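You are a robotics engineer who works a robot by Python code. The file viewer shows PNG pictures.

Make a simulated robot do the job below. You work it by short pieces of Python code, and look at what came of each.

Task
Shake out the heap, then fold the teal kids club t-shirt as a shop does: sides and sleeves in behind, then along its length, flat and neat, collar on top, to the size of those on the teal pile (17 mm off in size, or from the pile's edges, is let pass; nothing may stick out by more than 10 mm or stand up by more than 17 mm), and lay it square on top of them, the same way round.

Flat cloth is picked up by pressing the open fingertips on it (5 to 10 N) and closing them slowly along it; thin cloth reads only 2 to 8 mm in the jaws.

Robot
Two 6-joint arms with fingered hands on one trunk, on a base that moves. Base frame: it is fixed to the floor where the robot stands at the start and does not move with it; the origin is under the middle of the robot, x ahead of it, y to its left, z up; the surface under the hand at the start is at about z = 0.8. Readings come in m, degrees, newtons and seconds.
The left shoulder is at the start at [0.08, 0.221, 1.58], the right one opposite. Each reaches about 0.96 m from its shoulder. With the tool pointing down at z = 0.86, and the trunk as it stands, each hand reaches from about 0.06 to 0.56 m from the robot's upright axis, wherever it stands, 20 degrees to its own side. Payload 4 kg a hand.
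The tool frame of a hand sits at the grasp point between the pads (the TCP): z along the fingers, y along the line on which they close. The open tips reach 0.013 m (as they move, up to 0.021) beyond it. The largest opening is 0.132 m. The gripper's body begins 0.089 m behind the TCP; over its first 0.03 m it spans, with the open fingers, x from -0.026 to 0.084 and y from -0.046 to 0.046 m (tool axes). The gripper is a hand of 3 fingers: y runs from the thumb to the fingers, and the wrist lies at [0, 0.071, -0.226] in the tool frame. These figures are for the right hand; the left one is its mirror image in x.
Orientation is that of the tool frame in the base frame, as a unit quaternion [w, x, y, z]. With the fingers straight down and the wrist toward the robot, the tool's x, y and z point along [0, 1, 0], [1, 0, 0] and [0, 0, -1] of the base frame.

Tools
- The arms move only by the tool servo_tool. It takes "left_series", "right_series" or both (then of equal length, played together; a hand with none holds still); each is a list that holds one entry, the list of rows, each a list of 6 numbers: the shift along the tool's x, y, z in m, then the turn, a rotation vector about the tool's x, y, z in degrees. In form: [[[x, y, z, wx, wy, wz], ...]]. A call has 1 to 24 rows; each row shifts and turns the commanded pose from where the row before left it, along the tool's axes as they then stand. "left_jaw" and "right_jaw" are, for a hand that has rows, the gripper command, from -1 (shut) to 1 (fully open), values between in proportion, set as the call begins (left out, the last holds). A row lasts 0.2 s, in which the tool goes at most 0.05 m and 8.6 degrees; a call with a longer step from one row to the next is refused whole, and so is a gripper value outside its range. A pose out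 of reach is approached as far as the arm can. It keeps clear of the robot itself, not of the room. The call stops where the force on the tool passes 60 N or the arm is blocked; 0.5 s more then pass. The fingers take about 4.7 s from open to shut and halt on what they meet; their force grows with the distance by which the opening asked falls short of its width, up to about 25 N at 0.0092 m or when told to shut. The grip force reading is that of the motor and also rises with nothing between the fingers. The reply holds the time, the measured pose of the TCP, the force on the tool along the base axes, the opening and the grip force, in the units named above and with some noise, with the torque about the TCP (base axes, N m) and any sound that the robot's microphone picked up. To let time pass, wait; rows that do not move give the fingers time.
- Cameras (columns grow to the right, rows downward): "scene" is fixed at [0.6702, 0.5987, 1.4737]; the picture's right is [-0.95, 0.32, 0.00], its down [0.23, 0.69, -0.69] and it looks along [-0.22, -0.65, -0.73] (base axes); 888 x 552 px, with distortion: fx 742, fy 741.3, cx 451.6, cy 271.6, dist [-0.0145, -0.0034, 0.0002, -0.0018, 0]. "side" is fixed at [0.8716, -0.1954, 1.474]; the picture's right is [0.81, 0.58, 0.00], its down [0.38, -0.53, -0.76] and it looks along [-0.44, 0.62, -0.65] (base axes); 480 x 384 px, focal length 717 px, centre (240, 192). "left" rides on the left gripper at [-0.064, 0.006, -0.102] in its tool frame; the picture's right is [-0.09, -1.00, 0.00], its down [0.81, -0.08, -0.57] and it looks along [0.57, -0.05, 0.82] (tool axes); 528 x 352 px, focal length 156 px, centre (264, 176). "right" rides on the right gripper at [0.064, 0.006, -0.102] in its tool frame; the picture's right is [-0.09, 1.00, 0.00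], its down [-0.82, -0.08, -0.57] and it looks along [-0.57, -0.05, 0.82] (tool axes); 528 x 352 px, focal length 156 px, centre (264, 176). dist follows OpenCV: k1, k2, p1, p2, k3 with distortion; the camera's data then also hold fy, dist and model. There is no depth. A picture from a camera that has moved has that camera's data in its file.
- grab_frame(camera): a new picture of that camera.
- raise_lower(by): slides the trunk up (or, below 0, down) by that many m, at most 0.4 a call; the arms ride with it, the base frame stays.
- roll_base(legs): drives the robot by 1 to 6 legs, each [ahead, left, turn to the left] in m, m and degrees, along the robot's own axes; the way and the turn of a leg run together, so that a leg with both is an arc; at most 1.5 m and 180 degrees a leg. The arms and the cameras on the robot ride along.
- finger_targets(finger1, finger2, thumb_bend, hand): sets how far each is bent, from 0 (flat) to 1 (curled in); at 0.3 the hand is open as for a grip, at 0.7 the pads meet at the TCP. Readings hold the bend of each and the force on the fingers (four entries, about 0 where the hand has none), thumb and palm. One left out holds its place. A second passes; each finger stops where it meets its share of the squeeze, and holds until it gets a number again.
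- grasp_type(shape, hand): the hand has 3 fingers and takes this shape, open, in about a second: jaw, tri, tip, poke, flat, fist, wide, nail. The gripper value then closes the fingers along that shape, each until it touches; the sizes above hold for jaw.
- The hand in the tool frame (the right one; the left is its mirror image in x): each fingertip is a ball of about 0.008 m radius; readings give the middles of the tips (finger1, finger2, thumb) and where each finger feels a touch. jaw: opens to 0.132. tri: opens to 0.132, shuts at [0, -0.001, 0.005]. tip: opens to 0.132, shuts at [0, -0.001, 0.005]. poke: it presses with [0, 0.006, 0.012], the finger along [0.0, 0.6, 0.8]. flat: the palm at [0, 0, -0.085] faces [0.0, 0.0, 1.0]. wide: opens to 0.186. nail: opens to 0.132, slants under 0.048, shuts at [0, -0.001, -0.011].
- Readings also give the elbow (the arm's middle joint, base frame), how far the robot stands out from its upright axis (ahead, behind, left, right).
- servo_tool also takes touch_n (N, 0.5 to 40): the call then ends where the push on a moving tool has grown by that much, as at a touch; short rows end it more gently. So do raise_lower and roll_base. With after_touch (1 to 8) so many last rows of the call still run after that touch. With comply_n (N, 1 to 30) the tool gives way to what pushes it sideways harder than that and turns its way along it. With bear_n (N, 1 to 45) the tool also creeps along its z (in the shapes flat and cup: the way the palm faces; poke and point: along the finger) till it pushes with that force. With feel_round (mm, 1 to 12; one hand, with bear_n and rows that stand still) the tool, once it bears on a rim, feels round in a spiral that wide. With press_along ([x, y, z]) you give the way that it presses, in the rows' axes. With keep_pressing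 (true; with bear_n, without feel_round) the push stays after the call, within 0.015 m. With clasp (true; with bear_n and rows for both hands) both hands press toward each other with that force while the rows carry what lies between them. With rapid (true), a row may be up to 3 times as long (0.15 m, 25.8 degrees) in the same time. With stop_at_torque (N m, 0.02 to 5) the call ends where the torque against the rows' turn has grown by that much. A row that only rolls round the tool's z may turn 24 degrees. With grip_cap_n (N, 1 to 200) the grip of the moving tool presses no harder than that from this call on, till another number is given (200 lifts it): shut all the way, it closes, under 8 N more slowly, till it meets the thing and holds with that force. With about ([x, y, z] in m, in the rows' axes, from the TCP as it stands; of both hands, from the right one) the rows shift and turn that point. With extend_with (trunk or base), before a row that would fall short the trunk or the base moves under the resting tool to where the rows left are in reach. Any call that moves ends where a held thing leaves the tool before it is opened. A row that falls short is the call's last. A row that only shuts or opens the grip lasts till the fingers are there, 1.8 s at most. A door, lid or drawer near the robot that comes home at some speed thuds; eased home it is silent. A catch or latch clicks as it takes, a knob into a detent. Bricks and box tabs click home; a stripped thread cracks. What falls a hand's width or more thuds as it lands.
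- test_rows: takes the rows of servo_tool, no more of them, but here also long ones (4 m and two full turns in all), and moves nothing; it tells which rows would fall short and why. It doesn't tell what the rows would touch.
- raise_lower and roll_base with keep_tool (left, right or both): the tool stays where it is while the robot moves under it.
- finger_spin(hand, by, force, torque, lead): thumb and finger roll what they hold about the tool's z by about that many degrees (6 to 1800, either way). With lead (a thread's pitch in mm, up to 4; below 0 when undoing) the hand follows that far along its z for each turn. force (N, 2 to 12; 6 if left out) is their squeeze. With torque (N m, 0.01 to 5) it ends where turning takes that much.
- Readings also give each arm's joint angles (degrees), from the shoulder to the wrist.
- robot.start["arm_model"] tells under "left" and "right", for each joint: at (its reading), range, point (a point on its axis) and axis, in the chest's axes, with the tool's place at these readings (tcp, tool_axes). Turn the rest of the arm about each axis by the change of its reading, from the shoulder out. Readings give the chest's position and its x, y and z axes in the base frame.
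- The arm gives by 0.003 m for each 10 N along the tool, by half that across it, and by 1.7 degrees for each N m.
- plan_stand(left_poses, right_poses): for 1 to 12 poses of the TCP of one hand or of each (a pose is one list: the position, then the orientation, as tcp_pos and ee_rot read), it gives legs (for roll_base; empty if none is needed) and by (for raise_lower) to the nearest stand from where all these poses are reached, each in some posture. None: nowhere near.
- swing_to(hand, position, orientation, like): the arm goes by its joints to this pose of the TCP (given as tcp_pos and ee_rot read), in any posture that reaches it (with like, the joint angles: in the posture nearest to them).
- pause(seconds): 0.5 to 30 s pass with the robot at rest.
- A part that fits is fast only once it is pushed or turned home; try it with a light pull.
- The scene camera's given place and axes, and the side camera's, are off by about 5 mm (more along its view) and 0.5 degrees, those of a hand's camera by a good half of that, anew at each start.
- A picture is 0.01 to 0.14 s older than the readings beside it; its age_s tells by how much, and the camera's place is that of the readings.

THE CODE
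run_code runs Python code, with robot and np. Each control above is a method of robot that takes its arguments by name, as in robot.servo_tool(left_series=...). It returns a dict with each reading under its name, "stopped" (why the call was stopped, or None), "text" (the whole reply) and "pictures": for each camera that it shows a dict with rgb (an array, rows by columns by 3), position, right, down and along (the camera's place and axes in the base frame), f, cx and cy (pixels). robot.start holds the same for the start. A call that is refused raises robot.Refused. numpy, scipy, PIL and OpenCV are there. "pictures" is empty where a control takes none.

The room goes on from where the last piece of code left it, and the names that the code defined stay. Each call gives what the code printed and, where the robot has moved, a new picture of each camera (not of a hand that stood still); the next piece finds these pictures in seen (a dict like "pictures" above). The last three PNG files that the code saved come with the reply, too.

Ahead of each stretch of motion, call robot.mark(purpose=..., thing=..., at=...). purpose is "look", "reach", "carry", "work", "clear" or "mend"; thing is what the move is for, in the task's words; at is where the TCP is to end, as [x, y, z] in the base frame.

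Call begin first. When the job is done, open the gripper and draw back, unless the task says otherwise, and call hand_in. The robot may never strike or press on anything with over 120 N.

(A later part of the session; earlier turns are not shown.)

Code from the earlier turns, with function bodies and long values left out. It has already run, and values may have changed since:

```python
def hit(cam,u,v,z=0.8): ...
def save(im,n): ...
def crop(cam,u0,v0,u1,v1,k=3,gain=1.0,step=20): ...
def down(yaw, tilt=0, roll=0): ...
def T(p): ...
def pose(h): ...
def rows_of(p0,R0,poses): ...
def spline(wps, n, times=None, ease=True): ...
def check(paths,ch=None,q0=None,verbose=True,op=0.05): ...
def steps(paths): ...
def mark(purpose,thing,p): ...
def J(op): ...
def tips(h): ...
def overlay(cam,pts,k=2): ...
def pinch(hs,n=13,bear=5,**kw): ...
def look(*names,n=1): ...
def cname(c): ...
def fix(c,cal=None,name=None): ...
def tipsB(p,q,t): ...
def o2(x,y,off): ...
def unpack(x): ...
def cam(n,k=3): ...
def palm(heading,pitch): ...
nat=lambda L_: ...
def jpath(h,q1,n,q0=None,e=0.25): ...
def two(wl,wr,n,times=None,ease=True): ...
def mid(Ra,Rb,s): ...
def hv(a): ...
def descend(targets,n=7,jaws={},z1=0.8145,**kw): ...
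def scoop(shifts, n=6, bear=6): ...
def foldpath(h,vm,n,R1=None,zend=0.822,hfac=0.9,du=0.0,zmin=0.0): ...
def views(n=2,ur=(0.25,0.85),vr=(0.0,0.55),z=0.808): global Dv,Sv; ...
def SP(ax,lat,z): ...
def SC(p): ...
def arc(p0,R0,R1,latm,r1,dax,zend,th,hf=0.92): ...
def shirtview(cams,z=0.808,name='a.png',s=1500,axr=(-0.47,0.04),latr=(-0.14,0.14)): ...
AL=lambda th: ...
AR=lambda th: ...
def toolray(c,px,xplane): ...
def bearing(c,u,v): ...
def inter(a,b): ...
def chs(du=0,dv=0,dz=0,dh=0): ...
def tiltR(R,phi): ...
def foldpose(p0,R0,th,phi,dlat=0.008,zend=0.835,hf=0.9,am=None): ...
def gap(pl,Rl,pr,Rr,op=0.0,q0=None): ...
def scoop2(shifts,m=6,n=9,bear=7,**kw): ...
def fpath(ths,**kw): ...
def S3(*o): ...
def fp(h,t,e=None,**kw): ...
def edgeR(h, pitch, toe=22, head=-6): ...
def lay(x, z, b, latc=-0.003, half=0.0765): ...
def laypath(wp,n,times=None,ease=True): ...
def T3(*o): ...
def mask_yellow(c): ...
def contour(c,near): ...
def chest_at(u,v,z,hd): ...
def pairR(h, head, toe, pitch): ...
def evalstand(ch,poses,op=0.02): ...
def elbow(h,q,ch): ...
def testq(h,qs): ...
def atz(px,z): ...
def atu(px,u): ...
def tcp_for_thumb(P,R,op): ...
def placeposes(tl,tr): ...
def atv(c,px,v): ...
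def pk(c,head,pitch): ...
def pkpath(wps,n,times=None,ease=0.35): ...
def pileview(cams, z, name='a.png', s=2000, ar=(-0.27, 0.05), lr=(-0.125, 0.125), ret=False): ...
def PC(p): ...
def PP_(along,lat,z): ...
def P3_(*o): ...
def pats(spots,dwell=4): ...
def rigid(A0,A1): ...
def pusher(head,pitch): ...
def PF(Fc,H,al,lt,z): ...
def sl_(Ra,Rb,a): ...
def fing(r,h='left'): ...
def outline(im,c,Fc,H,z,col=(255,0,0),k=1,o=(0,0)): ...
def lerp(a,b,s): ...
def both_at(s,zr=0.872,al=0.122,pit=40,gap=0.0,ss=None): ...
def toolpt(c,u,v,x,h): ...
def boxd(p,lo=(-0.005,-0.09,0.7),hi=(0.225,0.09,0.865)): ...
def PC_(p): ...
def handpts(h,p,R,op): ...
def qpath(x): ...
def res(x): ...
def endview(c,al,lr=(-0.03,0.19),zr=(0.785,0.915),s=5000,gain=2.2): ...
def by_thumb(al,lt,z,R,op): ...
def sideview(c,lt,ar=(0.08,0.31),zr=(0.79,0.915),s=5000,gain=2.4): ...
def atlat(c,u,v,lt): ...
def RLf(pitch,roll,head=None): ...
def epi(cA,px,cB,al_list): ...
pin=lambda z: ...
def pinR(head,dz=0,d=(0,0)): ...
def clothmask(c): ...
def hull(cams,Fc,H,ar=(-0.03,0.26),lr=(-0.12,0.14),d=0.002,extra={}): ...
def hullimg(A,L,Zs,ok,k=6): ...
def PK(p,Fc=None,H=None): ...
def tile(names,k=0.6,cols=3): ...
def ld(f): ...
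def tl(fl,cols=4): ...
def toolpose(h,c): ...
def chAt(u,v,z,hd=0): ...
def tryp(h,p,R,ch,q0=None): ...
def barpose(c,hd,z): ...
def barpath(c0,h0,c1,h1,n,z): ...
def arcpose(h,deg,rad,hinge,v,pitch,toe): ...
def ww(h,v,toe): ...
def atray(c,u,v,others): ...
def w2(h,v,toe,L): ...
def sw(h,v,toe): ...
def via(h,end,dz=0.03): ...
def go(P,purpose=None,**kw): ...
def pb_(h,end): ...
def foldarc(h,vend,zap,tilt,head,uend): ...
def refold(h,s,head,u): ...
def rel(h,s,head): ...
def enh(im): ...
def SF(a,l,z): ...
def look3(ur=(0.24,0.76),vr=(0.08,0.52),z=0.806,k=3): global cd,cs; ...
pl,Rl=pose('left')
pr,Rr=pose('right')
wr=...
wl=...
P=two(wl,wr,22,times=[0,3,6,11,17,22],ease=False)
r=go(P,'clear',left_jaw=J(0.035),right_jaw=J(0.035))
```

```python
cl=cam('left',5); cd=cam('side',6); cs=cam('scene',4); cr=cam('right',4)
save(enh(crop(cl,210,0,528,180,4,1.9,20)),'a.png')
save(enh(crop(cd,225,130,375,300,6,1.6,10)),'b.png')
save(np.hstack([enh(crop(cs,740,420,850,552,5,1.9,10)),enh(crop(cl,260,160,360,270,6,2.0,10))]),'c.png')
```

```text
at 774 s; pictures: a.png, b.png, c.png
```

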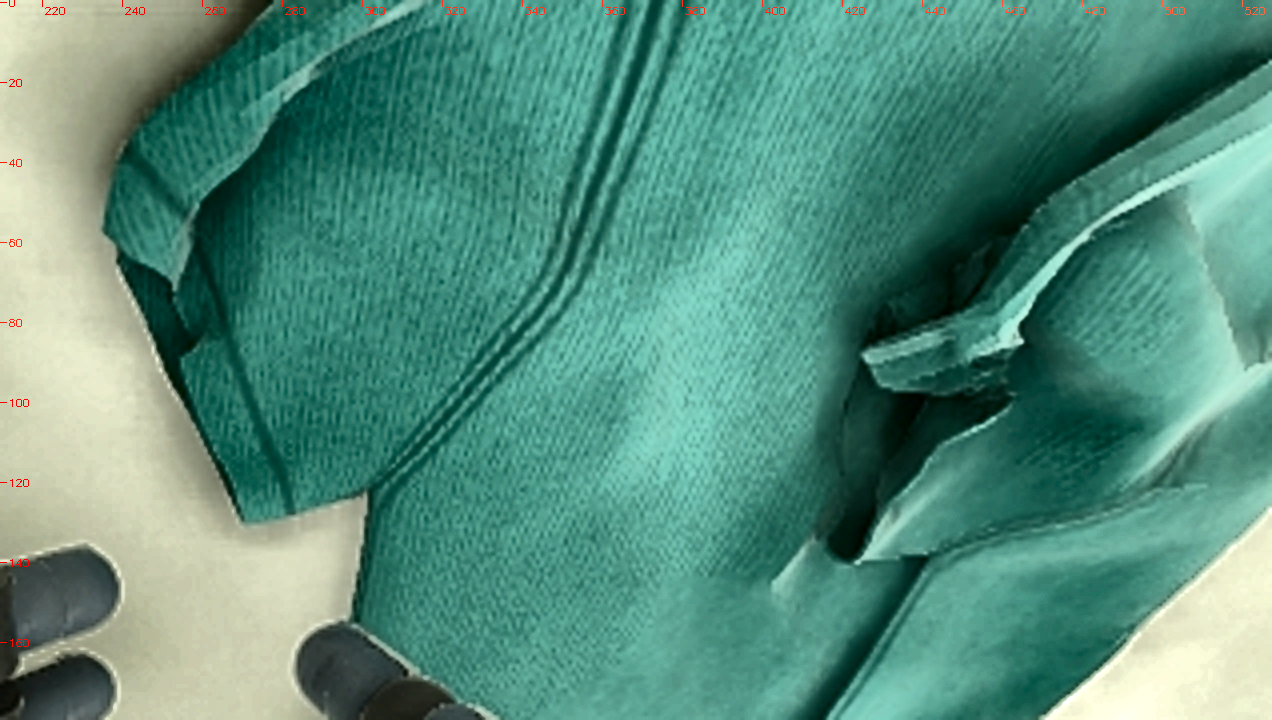

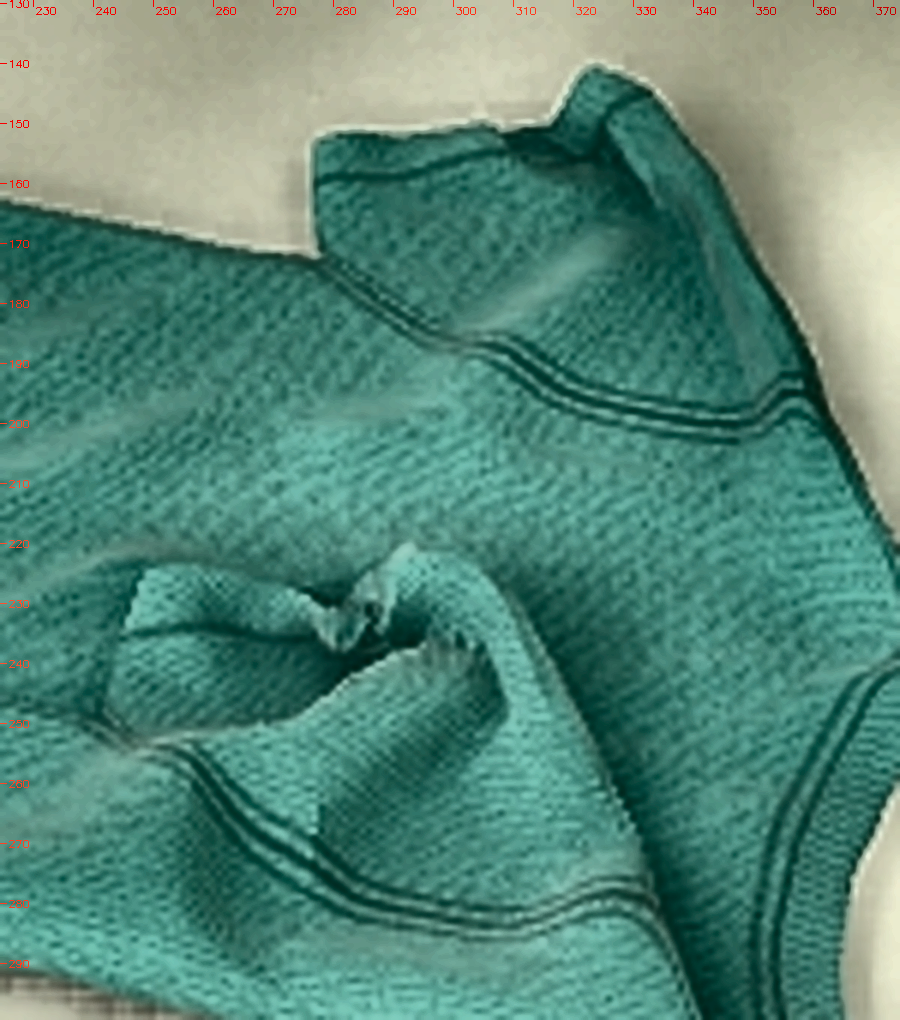

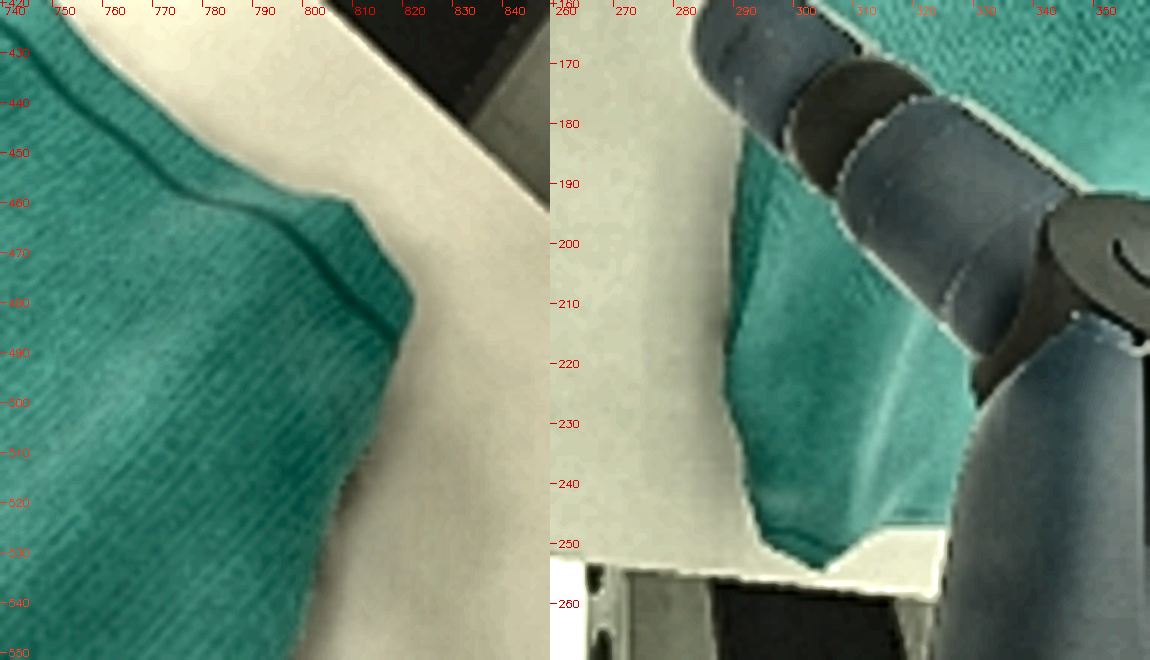

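```python
print('R ridge tip',T3((cd,293,220.5),(cl,425,88)))
print('R pleat',T3((cd,302,237),(cl,465,85)))
print('R cuff mid',T3((cd,281,237),(cl,462,100)))
print('R lower corner',T3((cd,248,224),(cl,424,140)))
print('R underarm',T3((cd,241,249),(cl,441,139)))
print('R ridge',T3((cd,277,268),(cl,520,91)))
print('L lower corner',T3((cd,277,151.5),(cl,270,130)))
print('L underarm',T3((cd,278,173),(cl,301,122)))
print('L top',T3((cd,323,140.5),(cl,236,58)),T3((cd,316,150),(cl,253,72)),T3((cd,333,145),(cl,242,37)),T3((cd,325,150),(cl,256,53)))
print('L hem',T3((cs,809,459),(cl,305,254.5)),T3((cs,822.5,479),(cl,294,248)))
print([T(hit(cl,*p,0.803)).round(3) for p in [(291,185),(288.5,220),(291,236),(294,248)]])
save(np.hstack([enh(crop(cr,130,100,230,210,7,2.0,10)),]),'c.png')
```

```text
R ridge tip (array([0.5977, 0.3029, 0.8164]), [1.4, 2.5])
R pleat (array([0.6136, 0.2734, 0.8201]), [7.0, 13.2])
R cuff mid (array([0.5956, 0.2628, 0.8204]), [1.6, 2.6])
R lower corner (array([0.5499, 0.2672, 0.821 ]), [0.7, 0.9])
R underarm (array([0.5537, 0.233 , 0.8076]), [0.2, 0.2])
R ridge (array([0.6119, 0.2114, 0.818 ]), [0.4, 0.7])
L lower corner (array([0.5245, 0.4398, 0.8131]), [1.0, 1.3])
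L underarm (array([0.5388, 0.4053, 0.8024]), [0.0, 0.0])
L top (array([0.5825, 0.4819, 0.8238]), [0.8, 1.7]) (array([0.5762, 0.4672, 0.8139]), [0.2, 0.3]) (array([0.5981, 0.4791, 0.8221]), [0.1, 0.3]) (array([0.5902, 0.4665, 0.8188]), [0.1, 0.2])
L hem (array([0.2864, 0.3138, 0.8174]), [0.7, 0.3]) (array([0.2808, 0.333 , 0.802 ]), [0.5, 0.2])
[array([0.447, 0.39 , 0.803]), array([0.369, 0.371, 0.803]), array([0.323, 0.352, 0.803]), array([0.283, 0.333, 0.803])]
at 774 s; pictures: c.png
```

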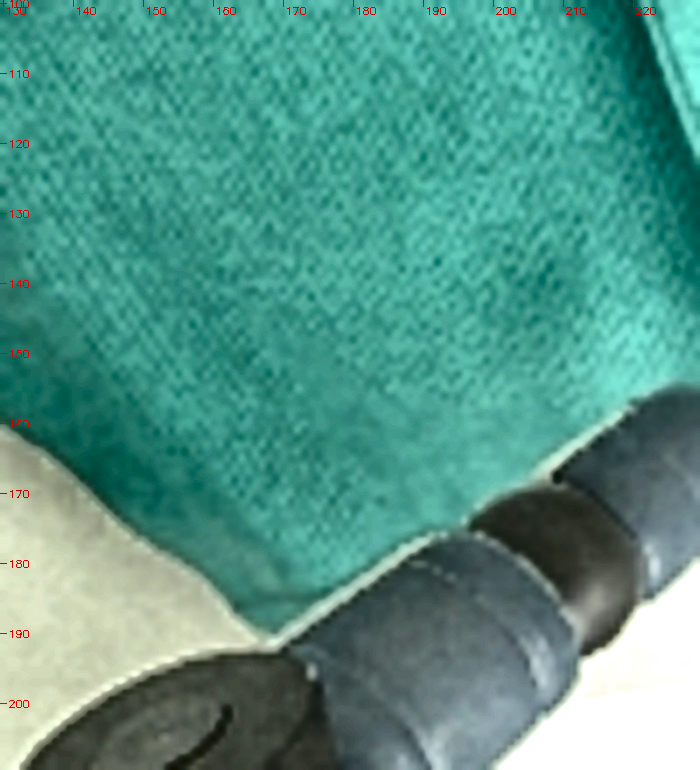

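```python
pl,Rl=pose('left'); pr,Rr=pose('right')
RL=down(85,0); a=np.array([0.583,0.476,0.8145])
wl=[(pl,Rl),(np.array([0.572,0.472,0.868]),down(88,0)),(a+[0,0,0.022],RL),(a,RL)]
RR=down(-90,0)
wr=[(pr,Rr),(np.array([0.35,0.23,0.92]),down(-90,3)),(np.array([0.33,0.28,0.90]),RR),(np.array([0.32,0.31,0.88]),RR)]
P=two(wl,wr,11,times=[0,4,7,10])
steps(P); Q=check(P)
for yaw,tilt in [(-90,0),(-70,0),(-110,0),(-90,-15)]:
    print(yaw,tilt); check({'right':[(np.array([0.30,0.36,0.815]),down(yaw,tilt))]},q0={h:Q[h][-1] for h in Q})
print(robot.test_rows(**{h+'_series':[rows_of(*pose(h),P[h])] for h in P})['text'])
```

```text
left 11 max step 0.0147 2.04
right 11 max step 0.0249 1.22
left maxerr 0.0000 at 6 qmin [  18.    3.   75.   38. -109.   72.] qmax [  18.   14.  100.   41. -103.   89.] maxdq 3.8 end [  18.   14.   75.   38. -103.   72.]
right maxerr 0.0000 at 5 qmin [-57. -13. 111.  22. -90. 132.] qmax [-35.  -8. 125.  28. -70. 145.] maxdq 3.7 end [-57.  -8. 111.  22. -70. 145.]
arm gap [ 0.065 10.     0.     3.   ]
-90 0
right maxerr 0.0000 at 0 qmin [-64.  -3.  95.  20. -57. 148.] qmax [-64.  -3.  95.  20. -57. 148.] maxdq 15.7 end [-64.  -3.  95.  20. -57. 148.]
arm gap [0.05 0.   0.   2.  ]
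-70 0
right maxerr 0.0000 at 0 qmin [-61.  -1.  93.  32. -67. 124.] qmax [-61.  -1.  93.  32. -67. 124.] maxdq 20.5 end [-61.  -1.  93.  32. -67. 124.]
arm gap [0.052 0.    0.    2.   ]
-110 0
right maxerr 0.0083 at 0 qmin [-66.  -4.  96.   6. -52. 172.] qmax [-66.  -4.  96.   6. -52. 172.] maxdq 27.2 end [-66.  -4.  96.   6. -52. 172.]
arm gap [0.049 0.    0.    2.   ]
-90 -15
right maxerr 0.0000 at 0 qmin [-59. -10.  98.  38. -44. 131.] qmax [-59. -10.  98.  38. -44. 131.] maxdq 25.9 end [-59. -10.  98.  38. -44. 131.]
arm gap [0.089 0.    0.    2.   ]
every row is in reach
left fingertips at the last pose, as now bent (base frame): [[0.479, 0.615, 0.811], [0.455, 0.613, 0.811], [0.473, 0.562, 0.812]]
right fingertips at the last pose, as now bent (base frame): [[0.265, 0.348, 0.875], [0.241, 0.344, 0.875], [0.242, 0.397, 0.876]]
at 774 s; pictures: scene, side
```

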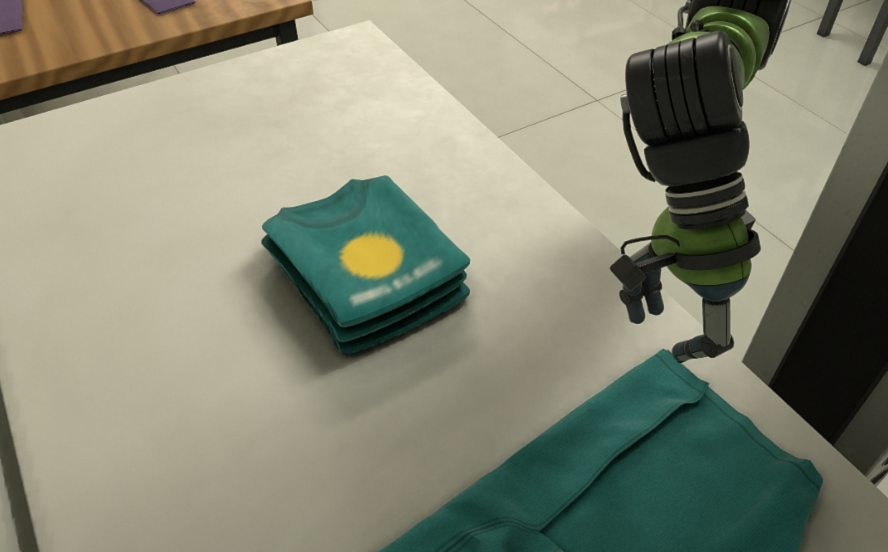

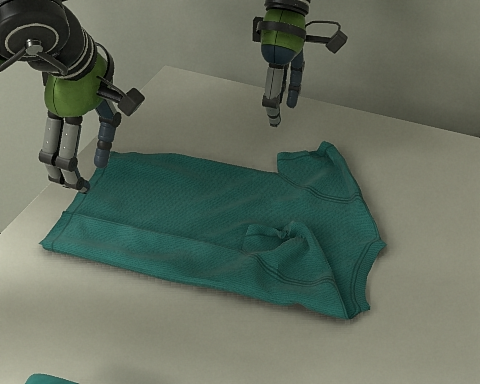

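```python
wr=[(pr,Rr),(np.array([0.36,0.22,0.92]),down(-88,2)),(np.array([0.345,0.27,0.905]),down(-85,0)),(np.array([0.335,0.30,0.885]),down(-82,-3))]
P=two(wl,wr,11,times=[0,4,7,10])
r=go(P,'reach',left_jaw=J(0.026)); fing(r,'left')
cl=cam('left',2); save(crop(cl,170,60,380,240,5,1.8,20),'a.png')
b=a+[0,-0.007,-0.0005]
P={'left':[(a+(b-a)*min(1,(i+1)/4),RL) for i in range(7)]}
r=go(P,None,left_jaw=-1); fing(r,'left')
cl=cam('left',2); save(crop(cl,170,60,380,240,5,1.8,20),'b.png')
cr=cam('right',3); save(enh(crop(cr,130,40,400,240,4,1.8,20)),'c.png')
```

```text
left 11 max step 0.0147 2.04
right 11 max step 0.0234 1.49
left maxerr 0.0000 at 6 qmin [  18.    3.   75.   38. -109.   72.] qmax [  18.   14.  100.   41. -103.   89.] maxdq 3.8 end [  18.   14.   75.   38. -103.   72.]
right maxerr 0.0000 at 5 qmin [-51. -13. 111.  28. -90. 131.] qmax [-34.  -8. 125.  32. -74. 134.] maxdq 3.2 end [-51.  -8. 111.  32. -74. 132.]
arm gap [ 0.081 10.     0.     3.   ]
t 776.9 stopped None
  left uvz [0.5835 0.4759 0.8156] {'ft_force': [0.4, -0.1, 1.0], 'opening': 0.0261, 'grasp_force': 0.1, 'joint angles': [17.8, 13.0, 0.0, 76.3, 37.7, -103.3, 72.1]}
  right uvz [0.3351 0.3001 0.8848] {'ft_force': [0.5, -0.1, 0.7], 'opening': 0.0368, 'grasp_force': 0.0, 'joint angles': [-51.4, -8.6, 0.0, 111.9, 31.5, -73.6, 131.6]}
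  err left [ 0.0005 -0.0001  0.0011] 0.2
  err right [ 0.0001  0.0001 -0.0002] 0.2
776.9 [0.63, 0.62, 0.62] [[-0.0115, 0.0195, 0.0042], [0.0117, 0.0211, 0.0044], [-0.0007, -0.0216, 0.0047]] [0.0, 0.0, 0.0, 0.0, 0.0, 0.0] 0.0261 None
left 7 max step 0.0021 0.16
left maxerr 0.0000 at 1 qmin [  17.   13.   75.   38. -103.   72.] qmax [  18.   14.   75.   38. -102.   72.] maxdq 1.5 end [  17.   13.   75.   38. -102.   72.]
arm gap [0.079 3.    0.    3.   ]
t 778.8 stopped None
  left uvz [0.583  0.4693 0.8149] {'ft_force': [0.2, -0.3, 2.7], 'opening': 0.0, 'grasp_force': 25.1, 'joint angles': [17.1, 12.7, 0.0, 76.6, 37.9, -102.9, 72.7]}
  right uvz [0.3353 0.2997 0.8848] {'ft_force': [0.5, 0.3, 0.6], 'opening': 0.0368, 'grasp_force': 0.0, 'joint angles': [-51.4, -8.6, 0.0, 111.9, 31.5, -73.6, 131.5]}
  err left [0.     0.0003 0.0009] 0.1
778.8 [0.71, 0.72, 0.7] [[-0.0124, 0.0049, 0.0057], [0.0124, 0.0026, 0.0052], [-0.0003, -0.0061, 0.0041]] [0.1, 0.1, 0.0, 0.0, 0.1, 0.1] 0.0 None
at 779 s; pictures: scene, right, left, side, a.png, b.png, c.png
```

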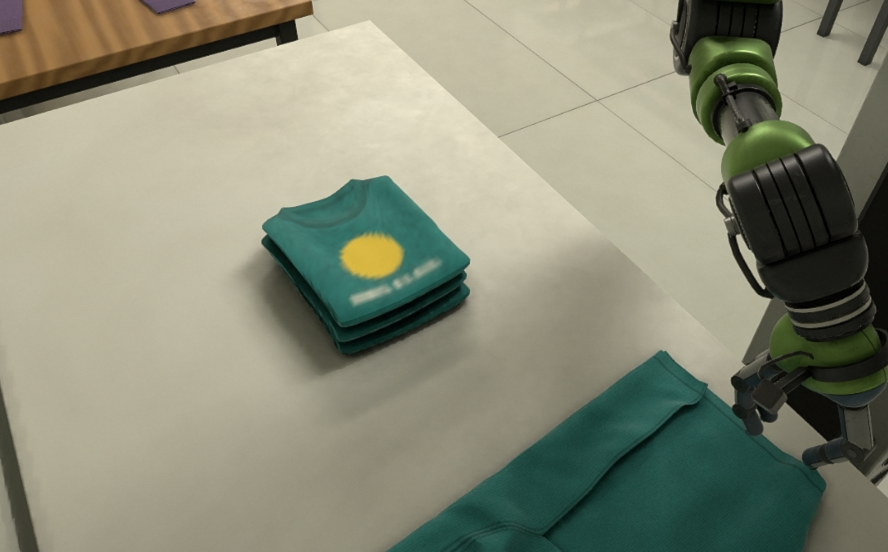

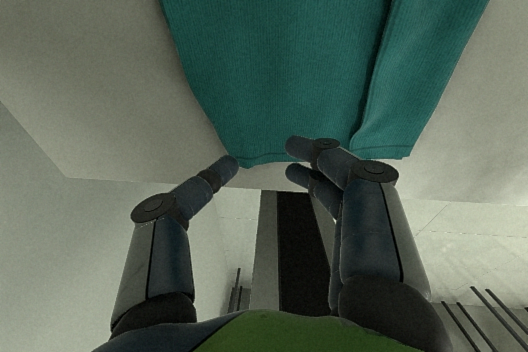

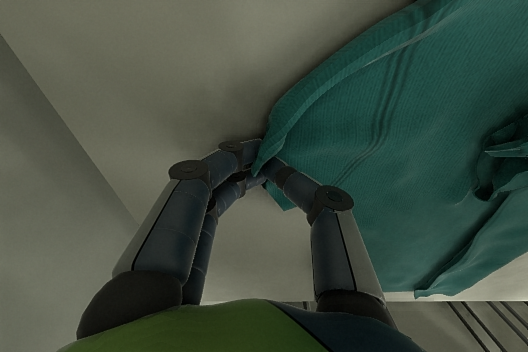

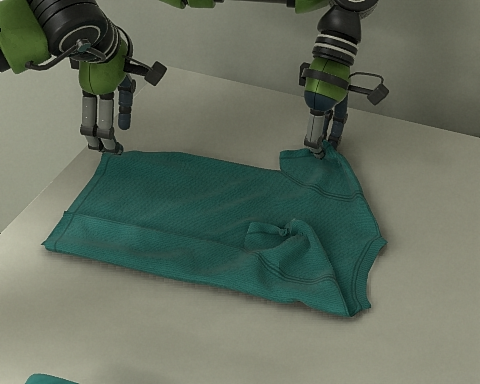

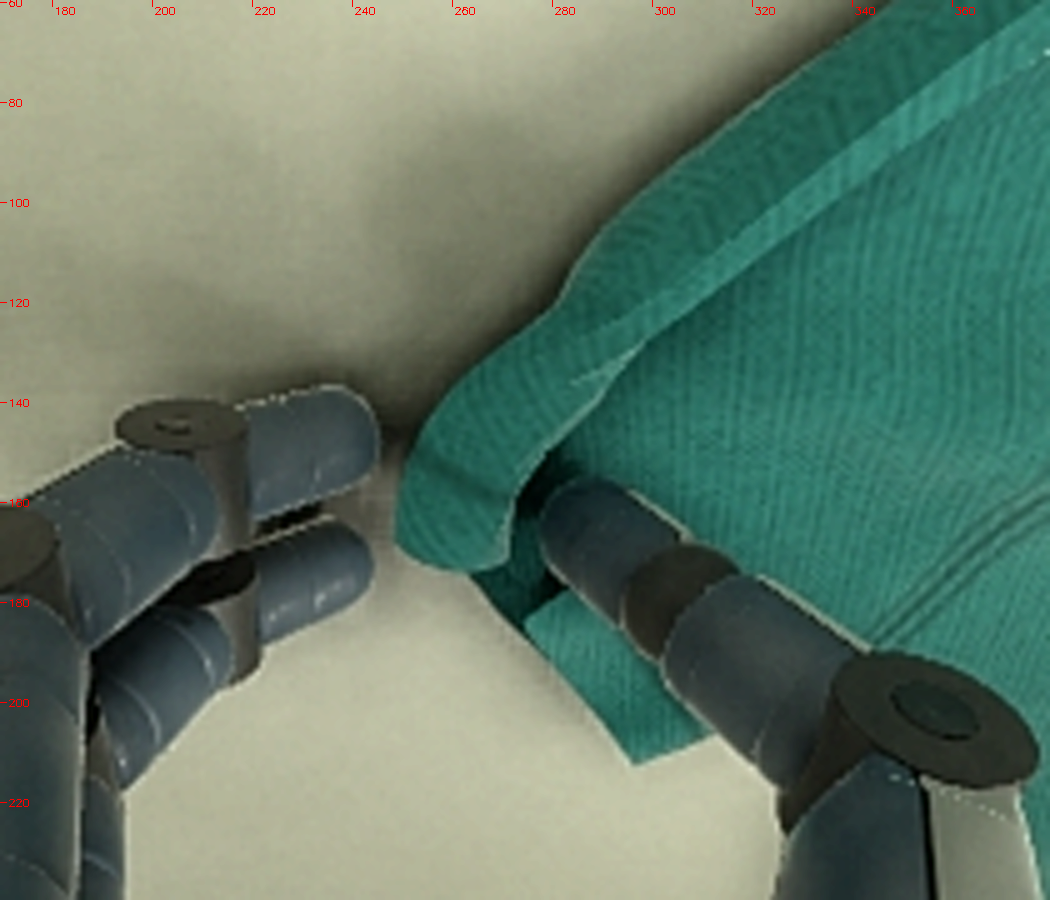

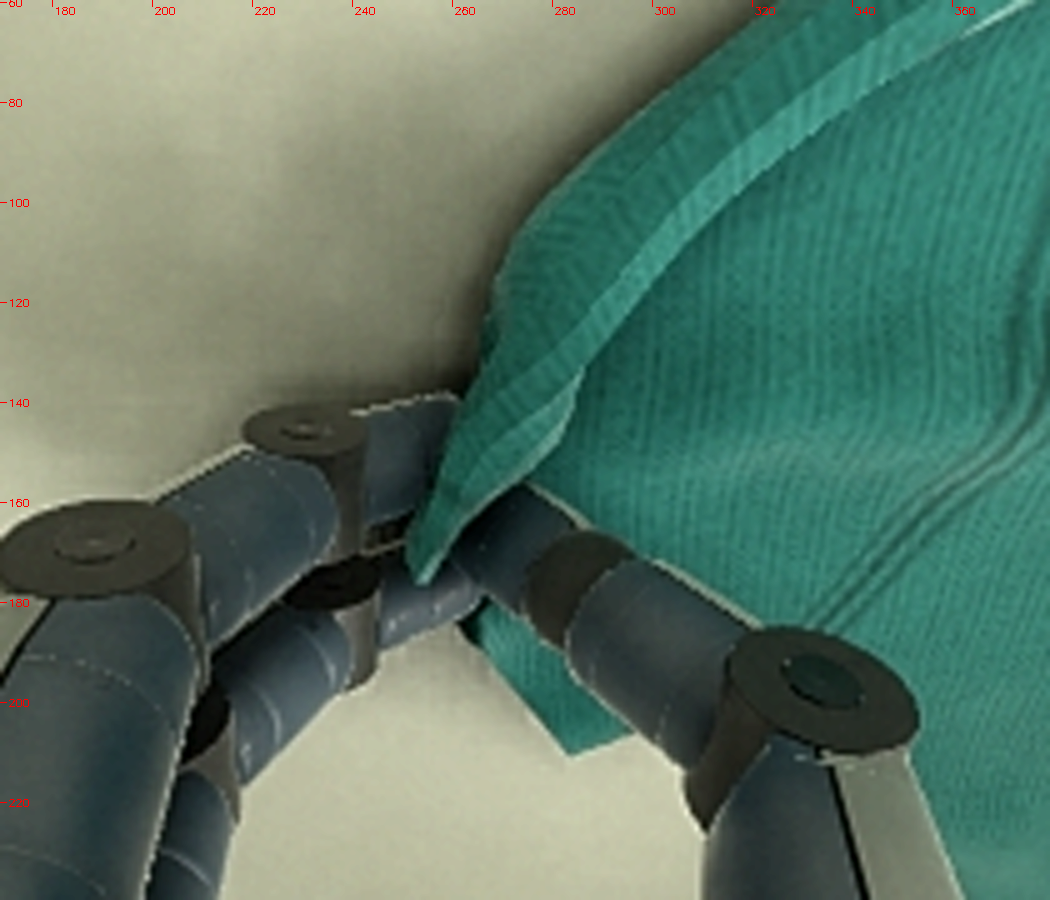

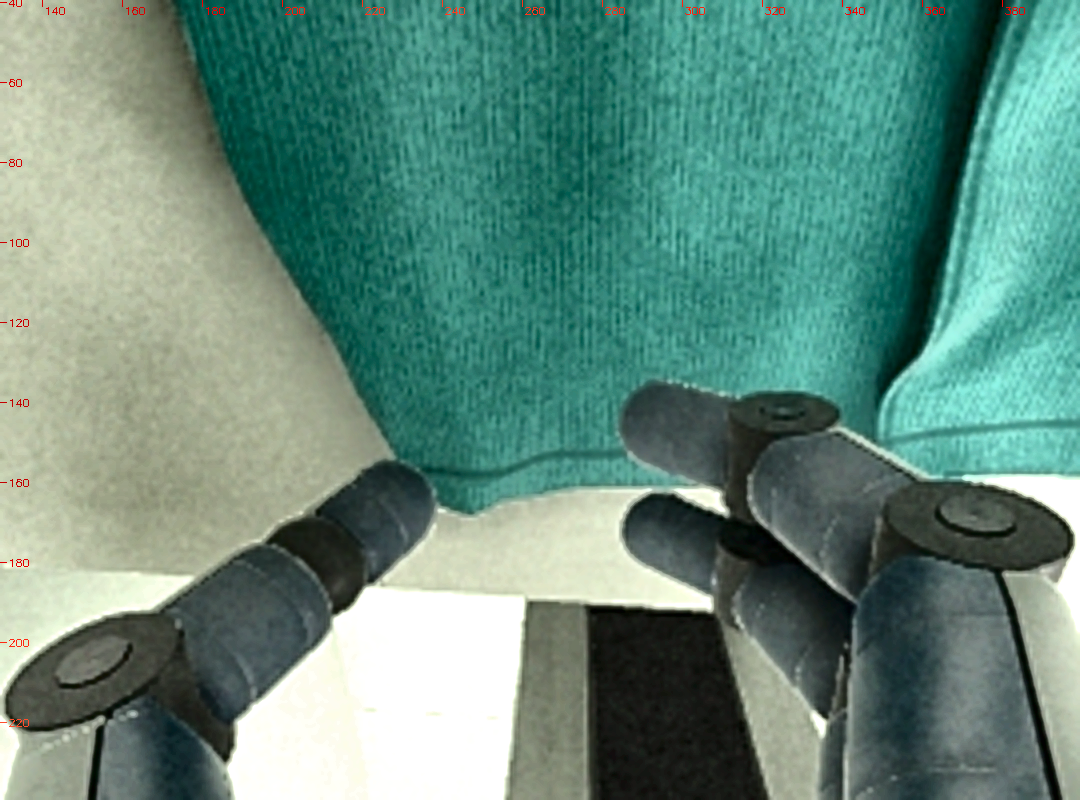

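```python
Oh=np.array([0.302,0.220,0])
pl,Rl=pose('left')
wl=[(pl,Rl),(SF(0.308,0.222,0.862),down(92,2)),(SF(0.312,0.178,0.918),down(100,8))]
P={'left':spline(wl,9)}
r=go(P,'work')
if r:
    fing(r,'left'); look3(); cr=cam('right',3); save(enh(crop(cr,130,0,400,240,4,1.8,20)),'b.png')
```

```text
left 9 max step 0.0166 2.49
left maxerr 0.0000 at 3 qmin [   8.   12.   77.   33. -105.   75.] qmax [  17.   13.   96.   38. -103.  102.] maxdq 4.3 end [   8.   12.   96.   33. -104.  102.]
arm gap [0.064 8.    0.    3.   ]
t 781.1 stopped None
  left uvz [0.5953 0.4265 0.9172] {'ft_force': [-0.2, -0.1, -0.3], 'opening': 0.0, 'grasp_force': 24.9, 'joint angles': [7.9, 11.0, 0.0, 97.2, 33.2, -104.0, 102.3]}
  right uvz [0.3353 0.2995 0.8848] {'ft_force': [0.5, -0.1, 0.6], 'opening': 0.0368, 'grasp_force': 0.0, 'joint angles': [-51.4, -8.6, 0.0, 112.0, 31.5, -73.6, 131.5]}
  err left [-0.0002 -0.0005 -0.0008] 0.3
781.1 [0.71, 0.72, 0.7] [[-0.0124, 0.0049, 0.0057], [0.0122, 0.0004, 0.0053], [0.0005, -0.0059, 0.0034]] [0.0, 0.1, 0.1, 0.0, 0.0, 0.0] 0.0 None
at 786 s; pictures: scene, left, side, a.png, c.png, b.png
```

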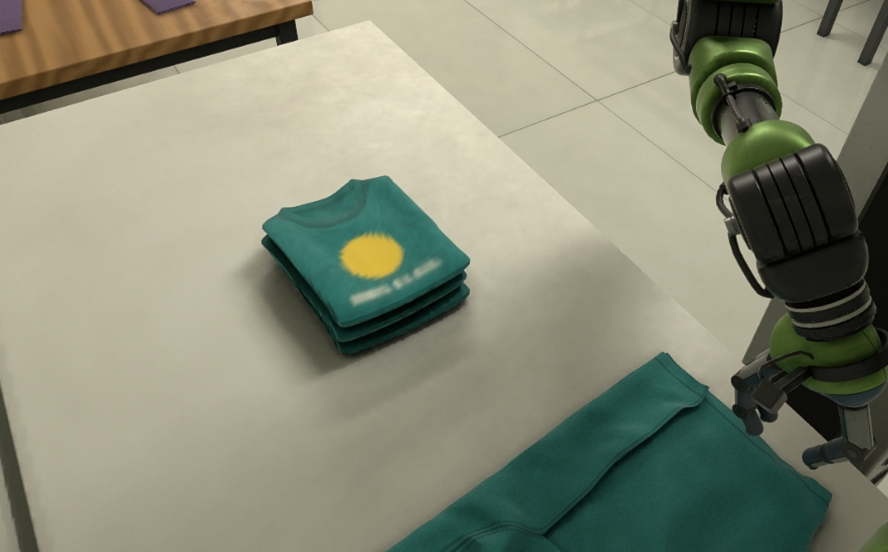

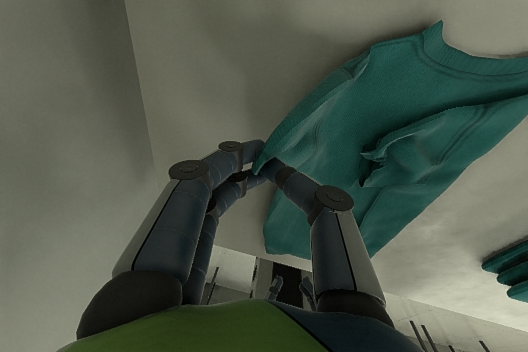

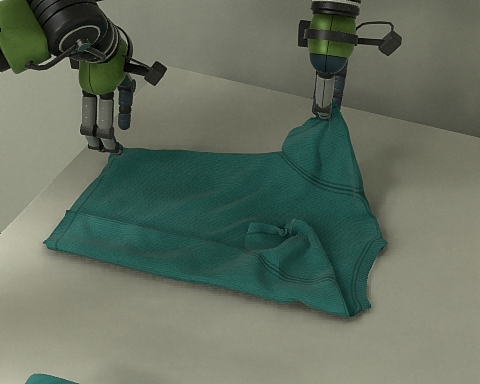

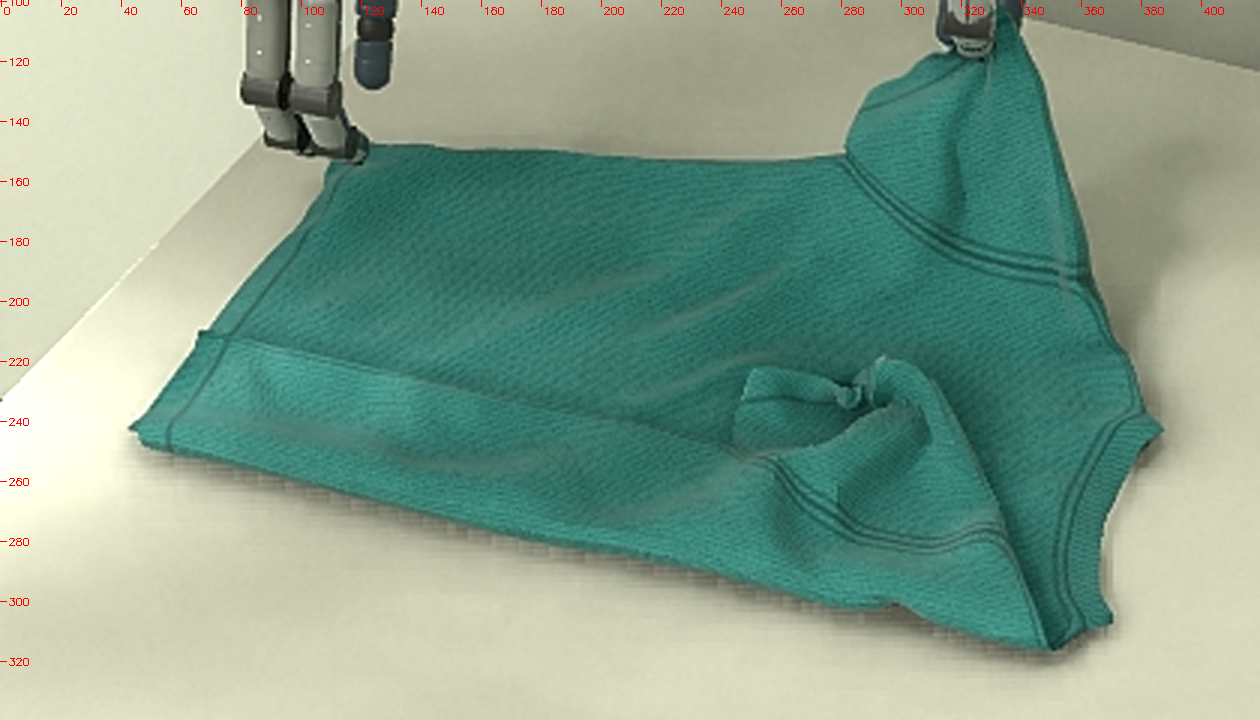

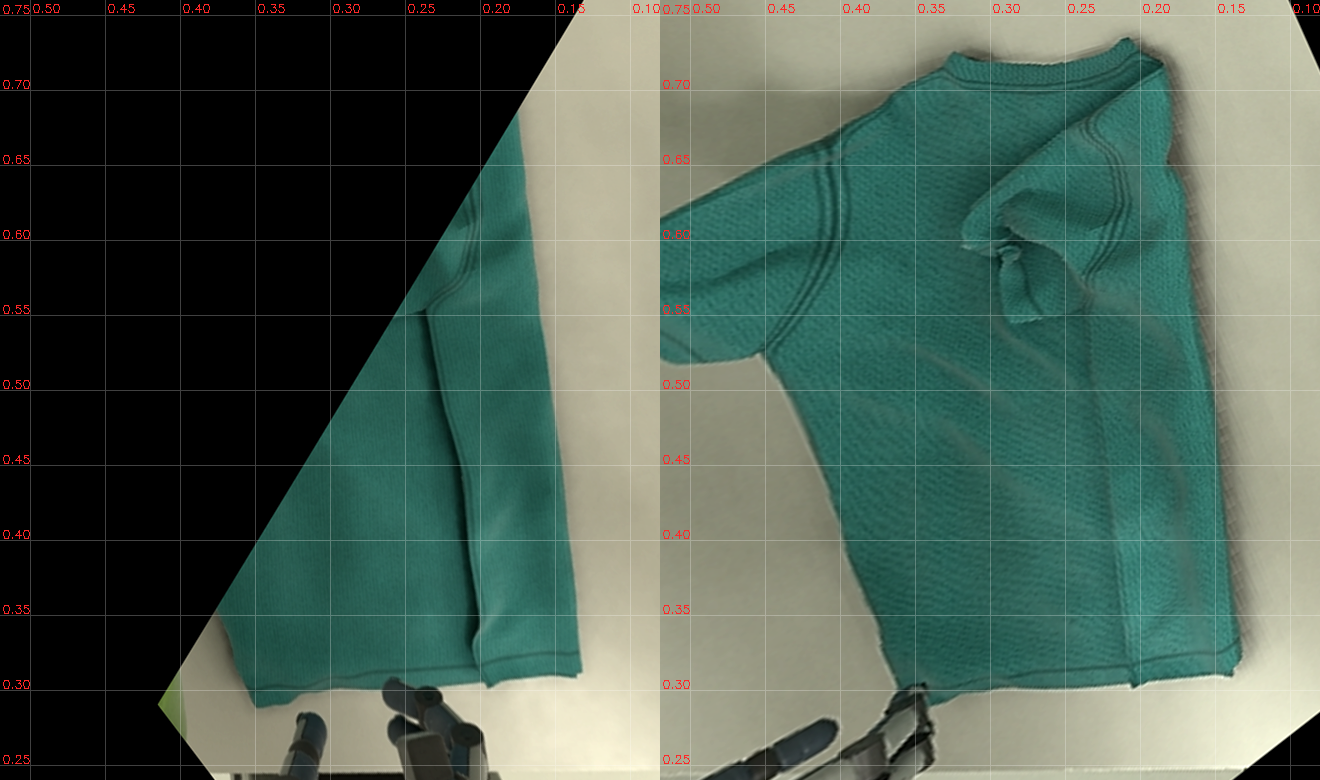

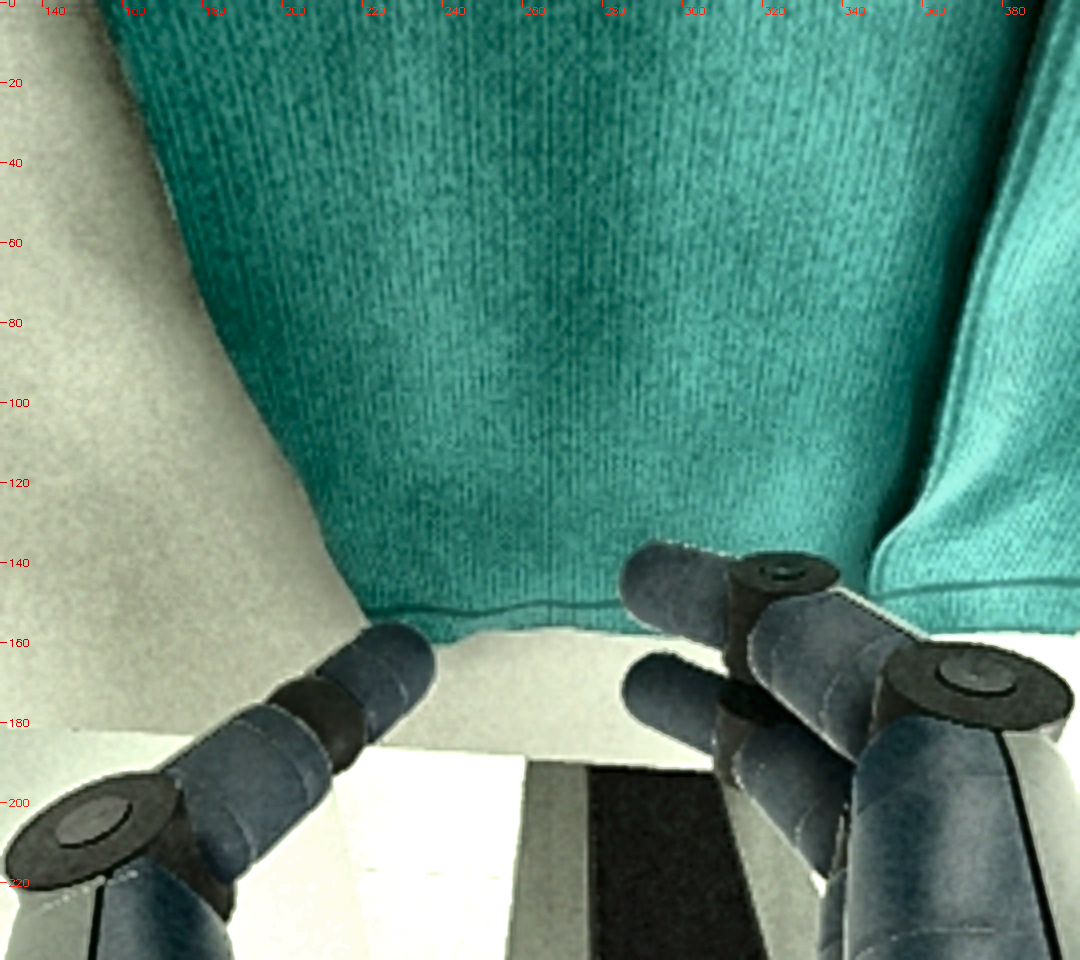

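```python
cs=cam('scene',6); cl=cam('left',5)
save(np.hstack([enh(crop(cs,760,440,850,552,7,2.0,10)),enh(crop(cl,240,170,330,282,7,2.0,10))]),'c.png')
print(T3((cs,831.5,494),(cl,266.5,252)), T(hit(cs,831.5,494,0.805)), T(hit(cs,815,472,0.805)))
```

```text
(array([0.288 , 0.3487, 0.8048]), [0.7, 0.2]) [0.2880608  0.34934749 0.805     ] [0.28303456 0.3247764  0.805     ]
at 786 s; pictures: c.png
```

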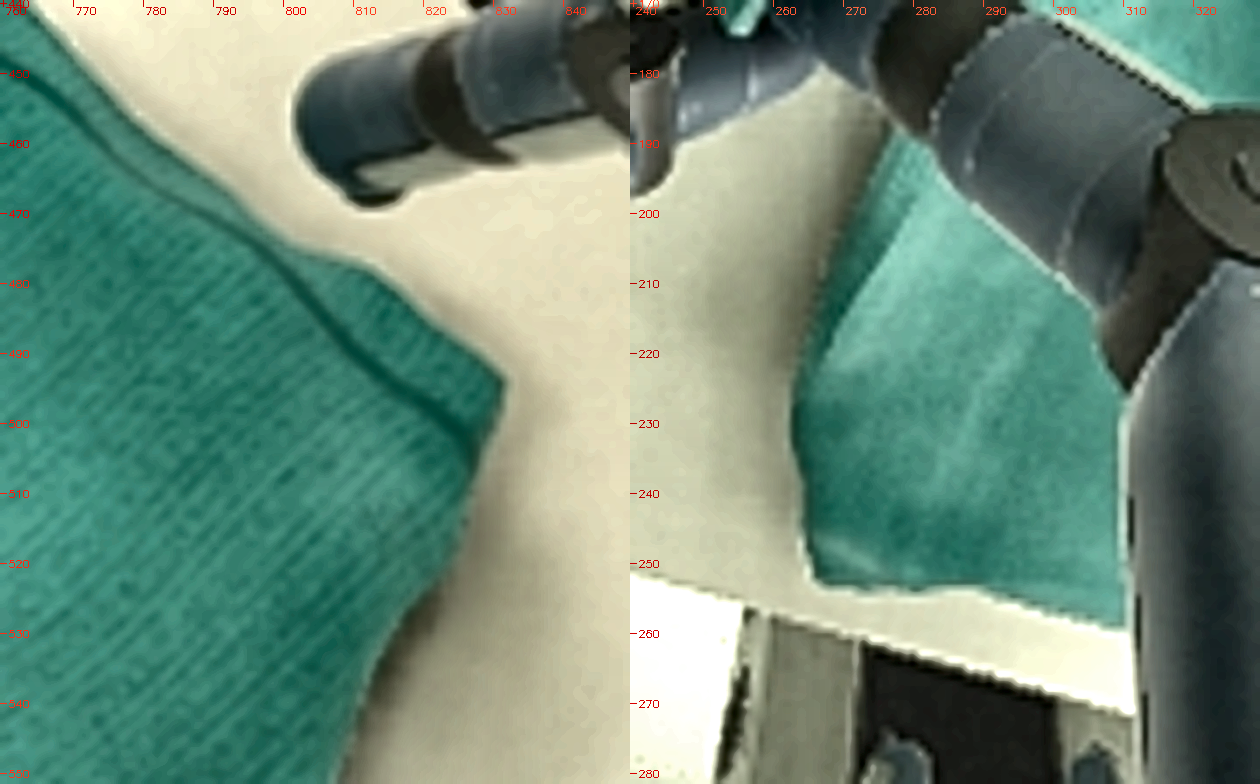

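```python
RR=down(-78,0)
mark('reach','teal kids club t-shirt',[0.306,0.345,0.8145])
r=descend({'right':((0.306,0.3465),RR)},n=6,jaws={'right':0.026})
cr=cam('right',2); save(crop(cr,170,60,380,240,5,1.8,20),'a.png')
r=scoop2({'right':(0,-0.003,0)},m=4,n=7,bear=5)
cr=cam('right',2); save(crop(cr,170,60,380,240,5,1.8,20),'b.png')
cs=cam('scene',2); save(crop(cs,740,420,888,552,6,1.9,10),'c.png')
```

```text
right 8 max step 0.0233 1.19
right maxerr 0.0000 at 6 qmin [-60.  -7.  95.  28. -72. 131.] qmax [-55.  -3. 109.  30. -64. 135.] maxdq 3.4 end [-60.  -3.  95.  29. -64. 131.]
arm gap [0.03 2.   0.   2.  ]
t 788.1 stopped None
  left uvz [0.5951 0.4268 0.9172] {'ft_force': [0.3, 0.0, -0.4], 'opening': 0.0, 'grasp_force': 24.9, 'joint angles': [7.9, 11.0, 0.0, 97.2, 33.3, -104.0, 102.3]}
  right uvz [0.3061 0.3469 0.816 ] {'ft_force': [0.0, -0.7, 3.5], 'opening': 0.0254, 'grasp_force': 0.1, 'joint angles': [-60.7, -3.7, 0.0, 96.2, 28.6, -63.4, 131.8]}
  err right [0.0001 0.0004 0.0015] 0.1
right [0.1, 0.0, 0.0, 0.0, 0.0, 0.0] None
t 793.7 stopped None
  left uvz [0.5951 0.4268 0.9171] {'ft_force': [0.3, 0.0, 0.0], 'opening': 0.0, 'grasp_force': 24.9, 'joint angles': [7.9, 11.0, 0.0, 97.2, 33.3, -104.0, 102.3]}
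  right uvz [0.3061 0.3452 0.8161] {'ft_force': [0.3, 0.6, 4.0], 'opening': 0.0, 'grasp_force': 24.9, 'joint angles': [-60.5, -4.0, 0.0, 96.5, 28.7, -63.4, 131.6]}
right [[0.0125, 0.0074, 0.0059], [-0.012, 0.0047, 0.0057], [-0.0003, -0.006, 0.0049]] [0.0, 0.1, 0.0, 0.0, 0.0, 0.1]
at 795 s; pictures: scene, right, side, a.png, b.png, c.png
```

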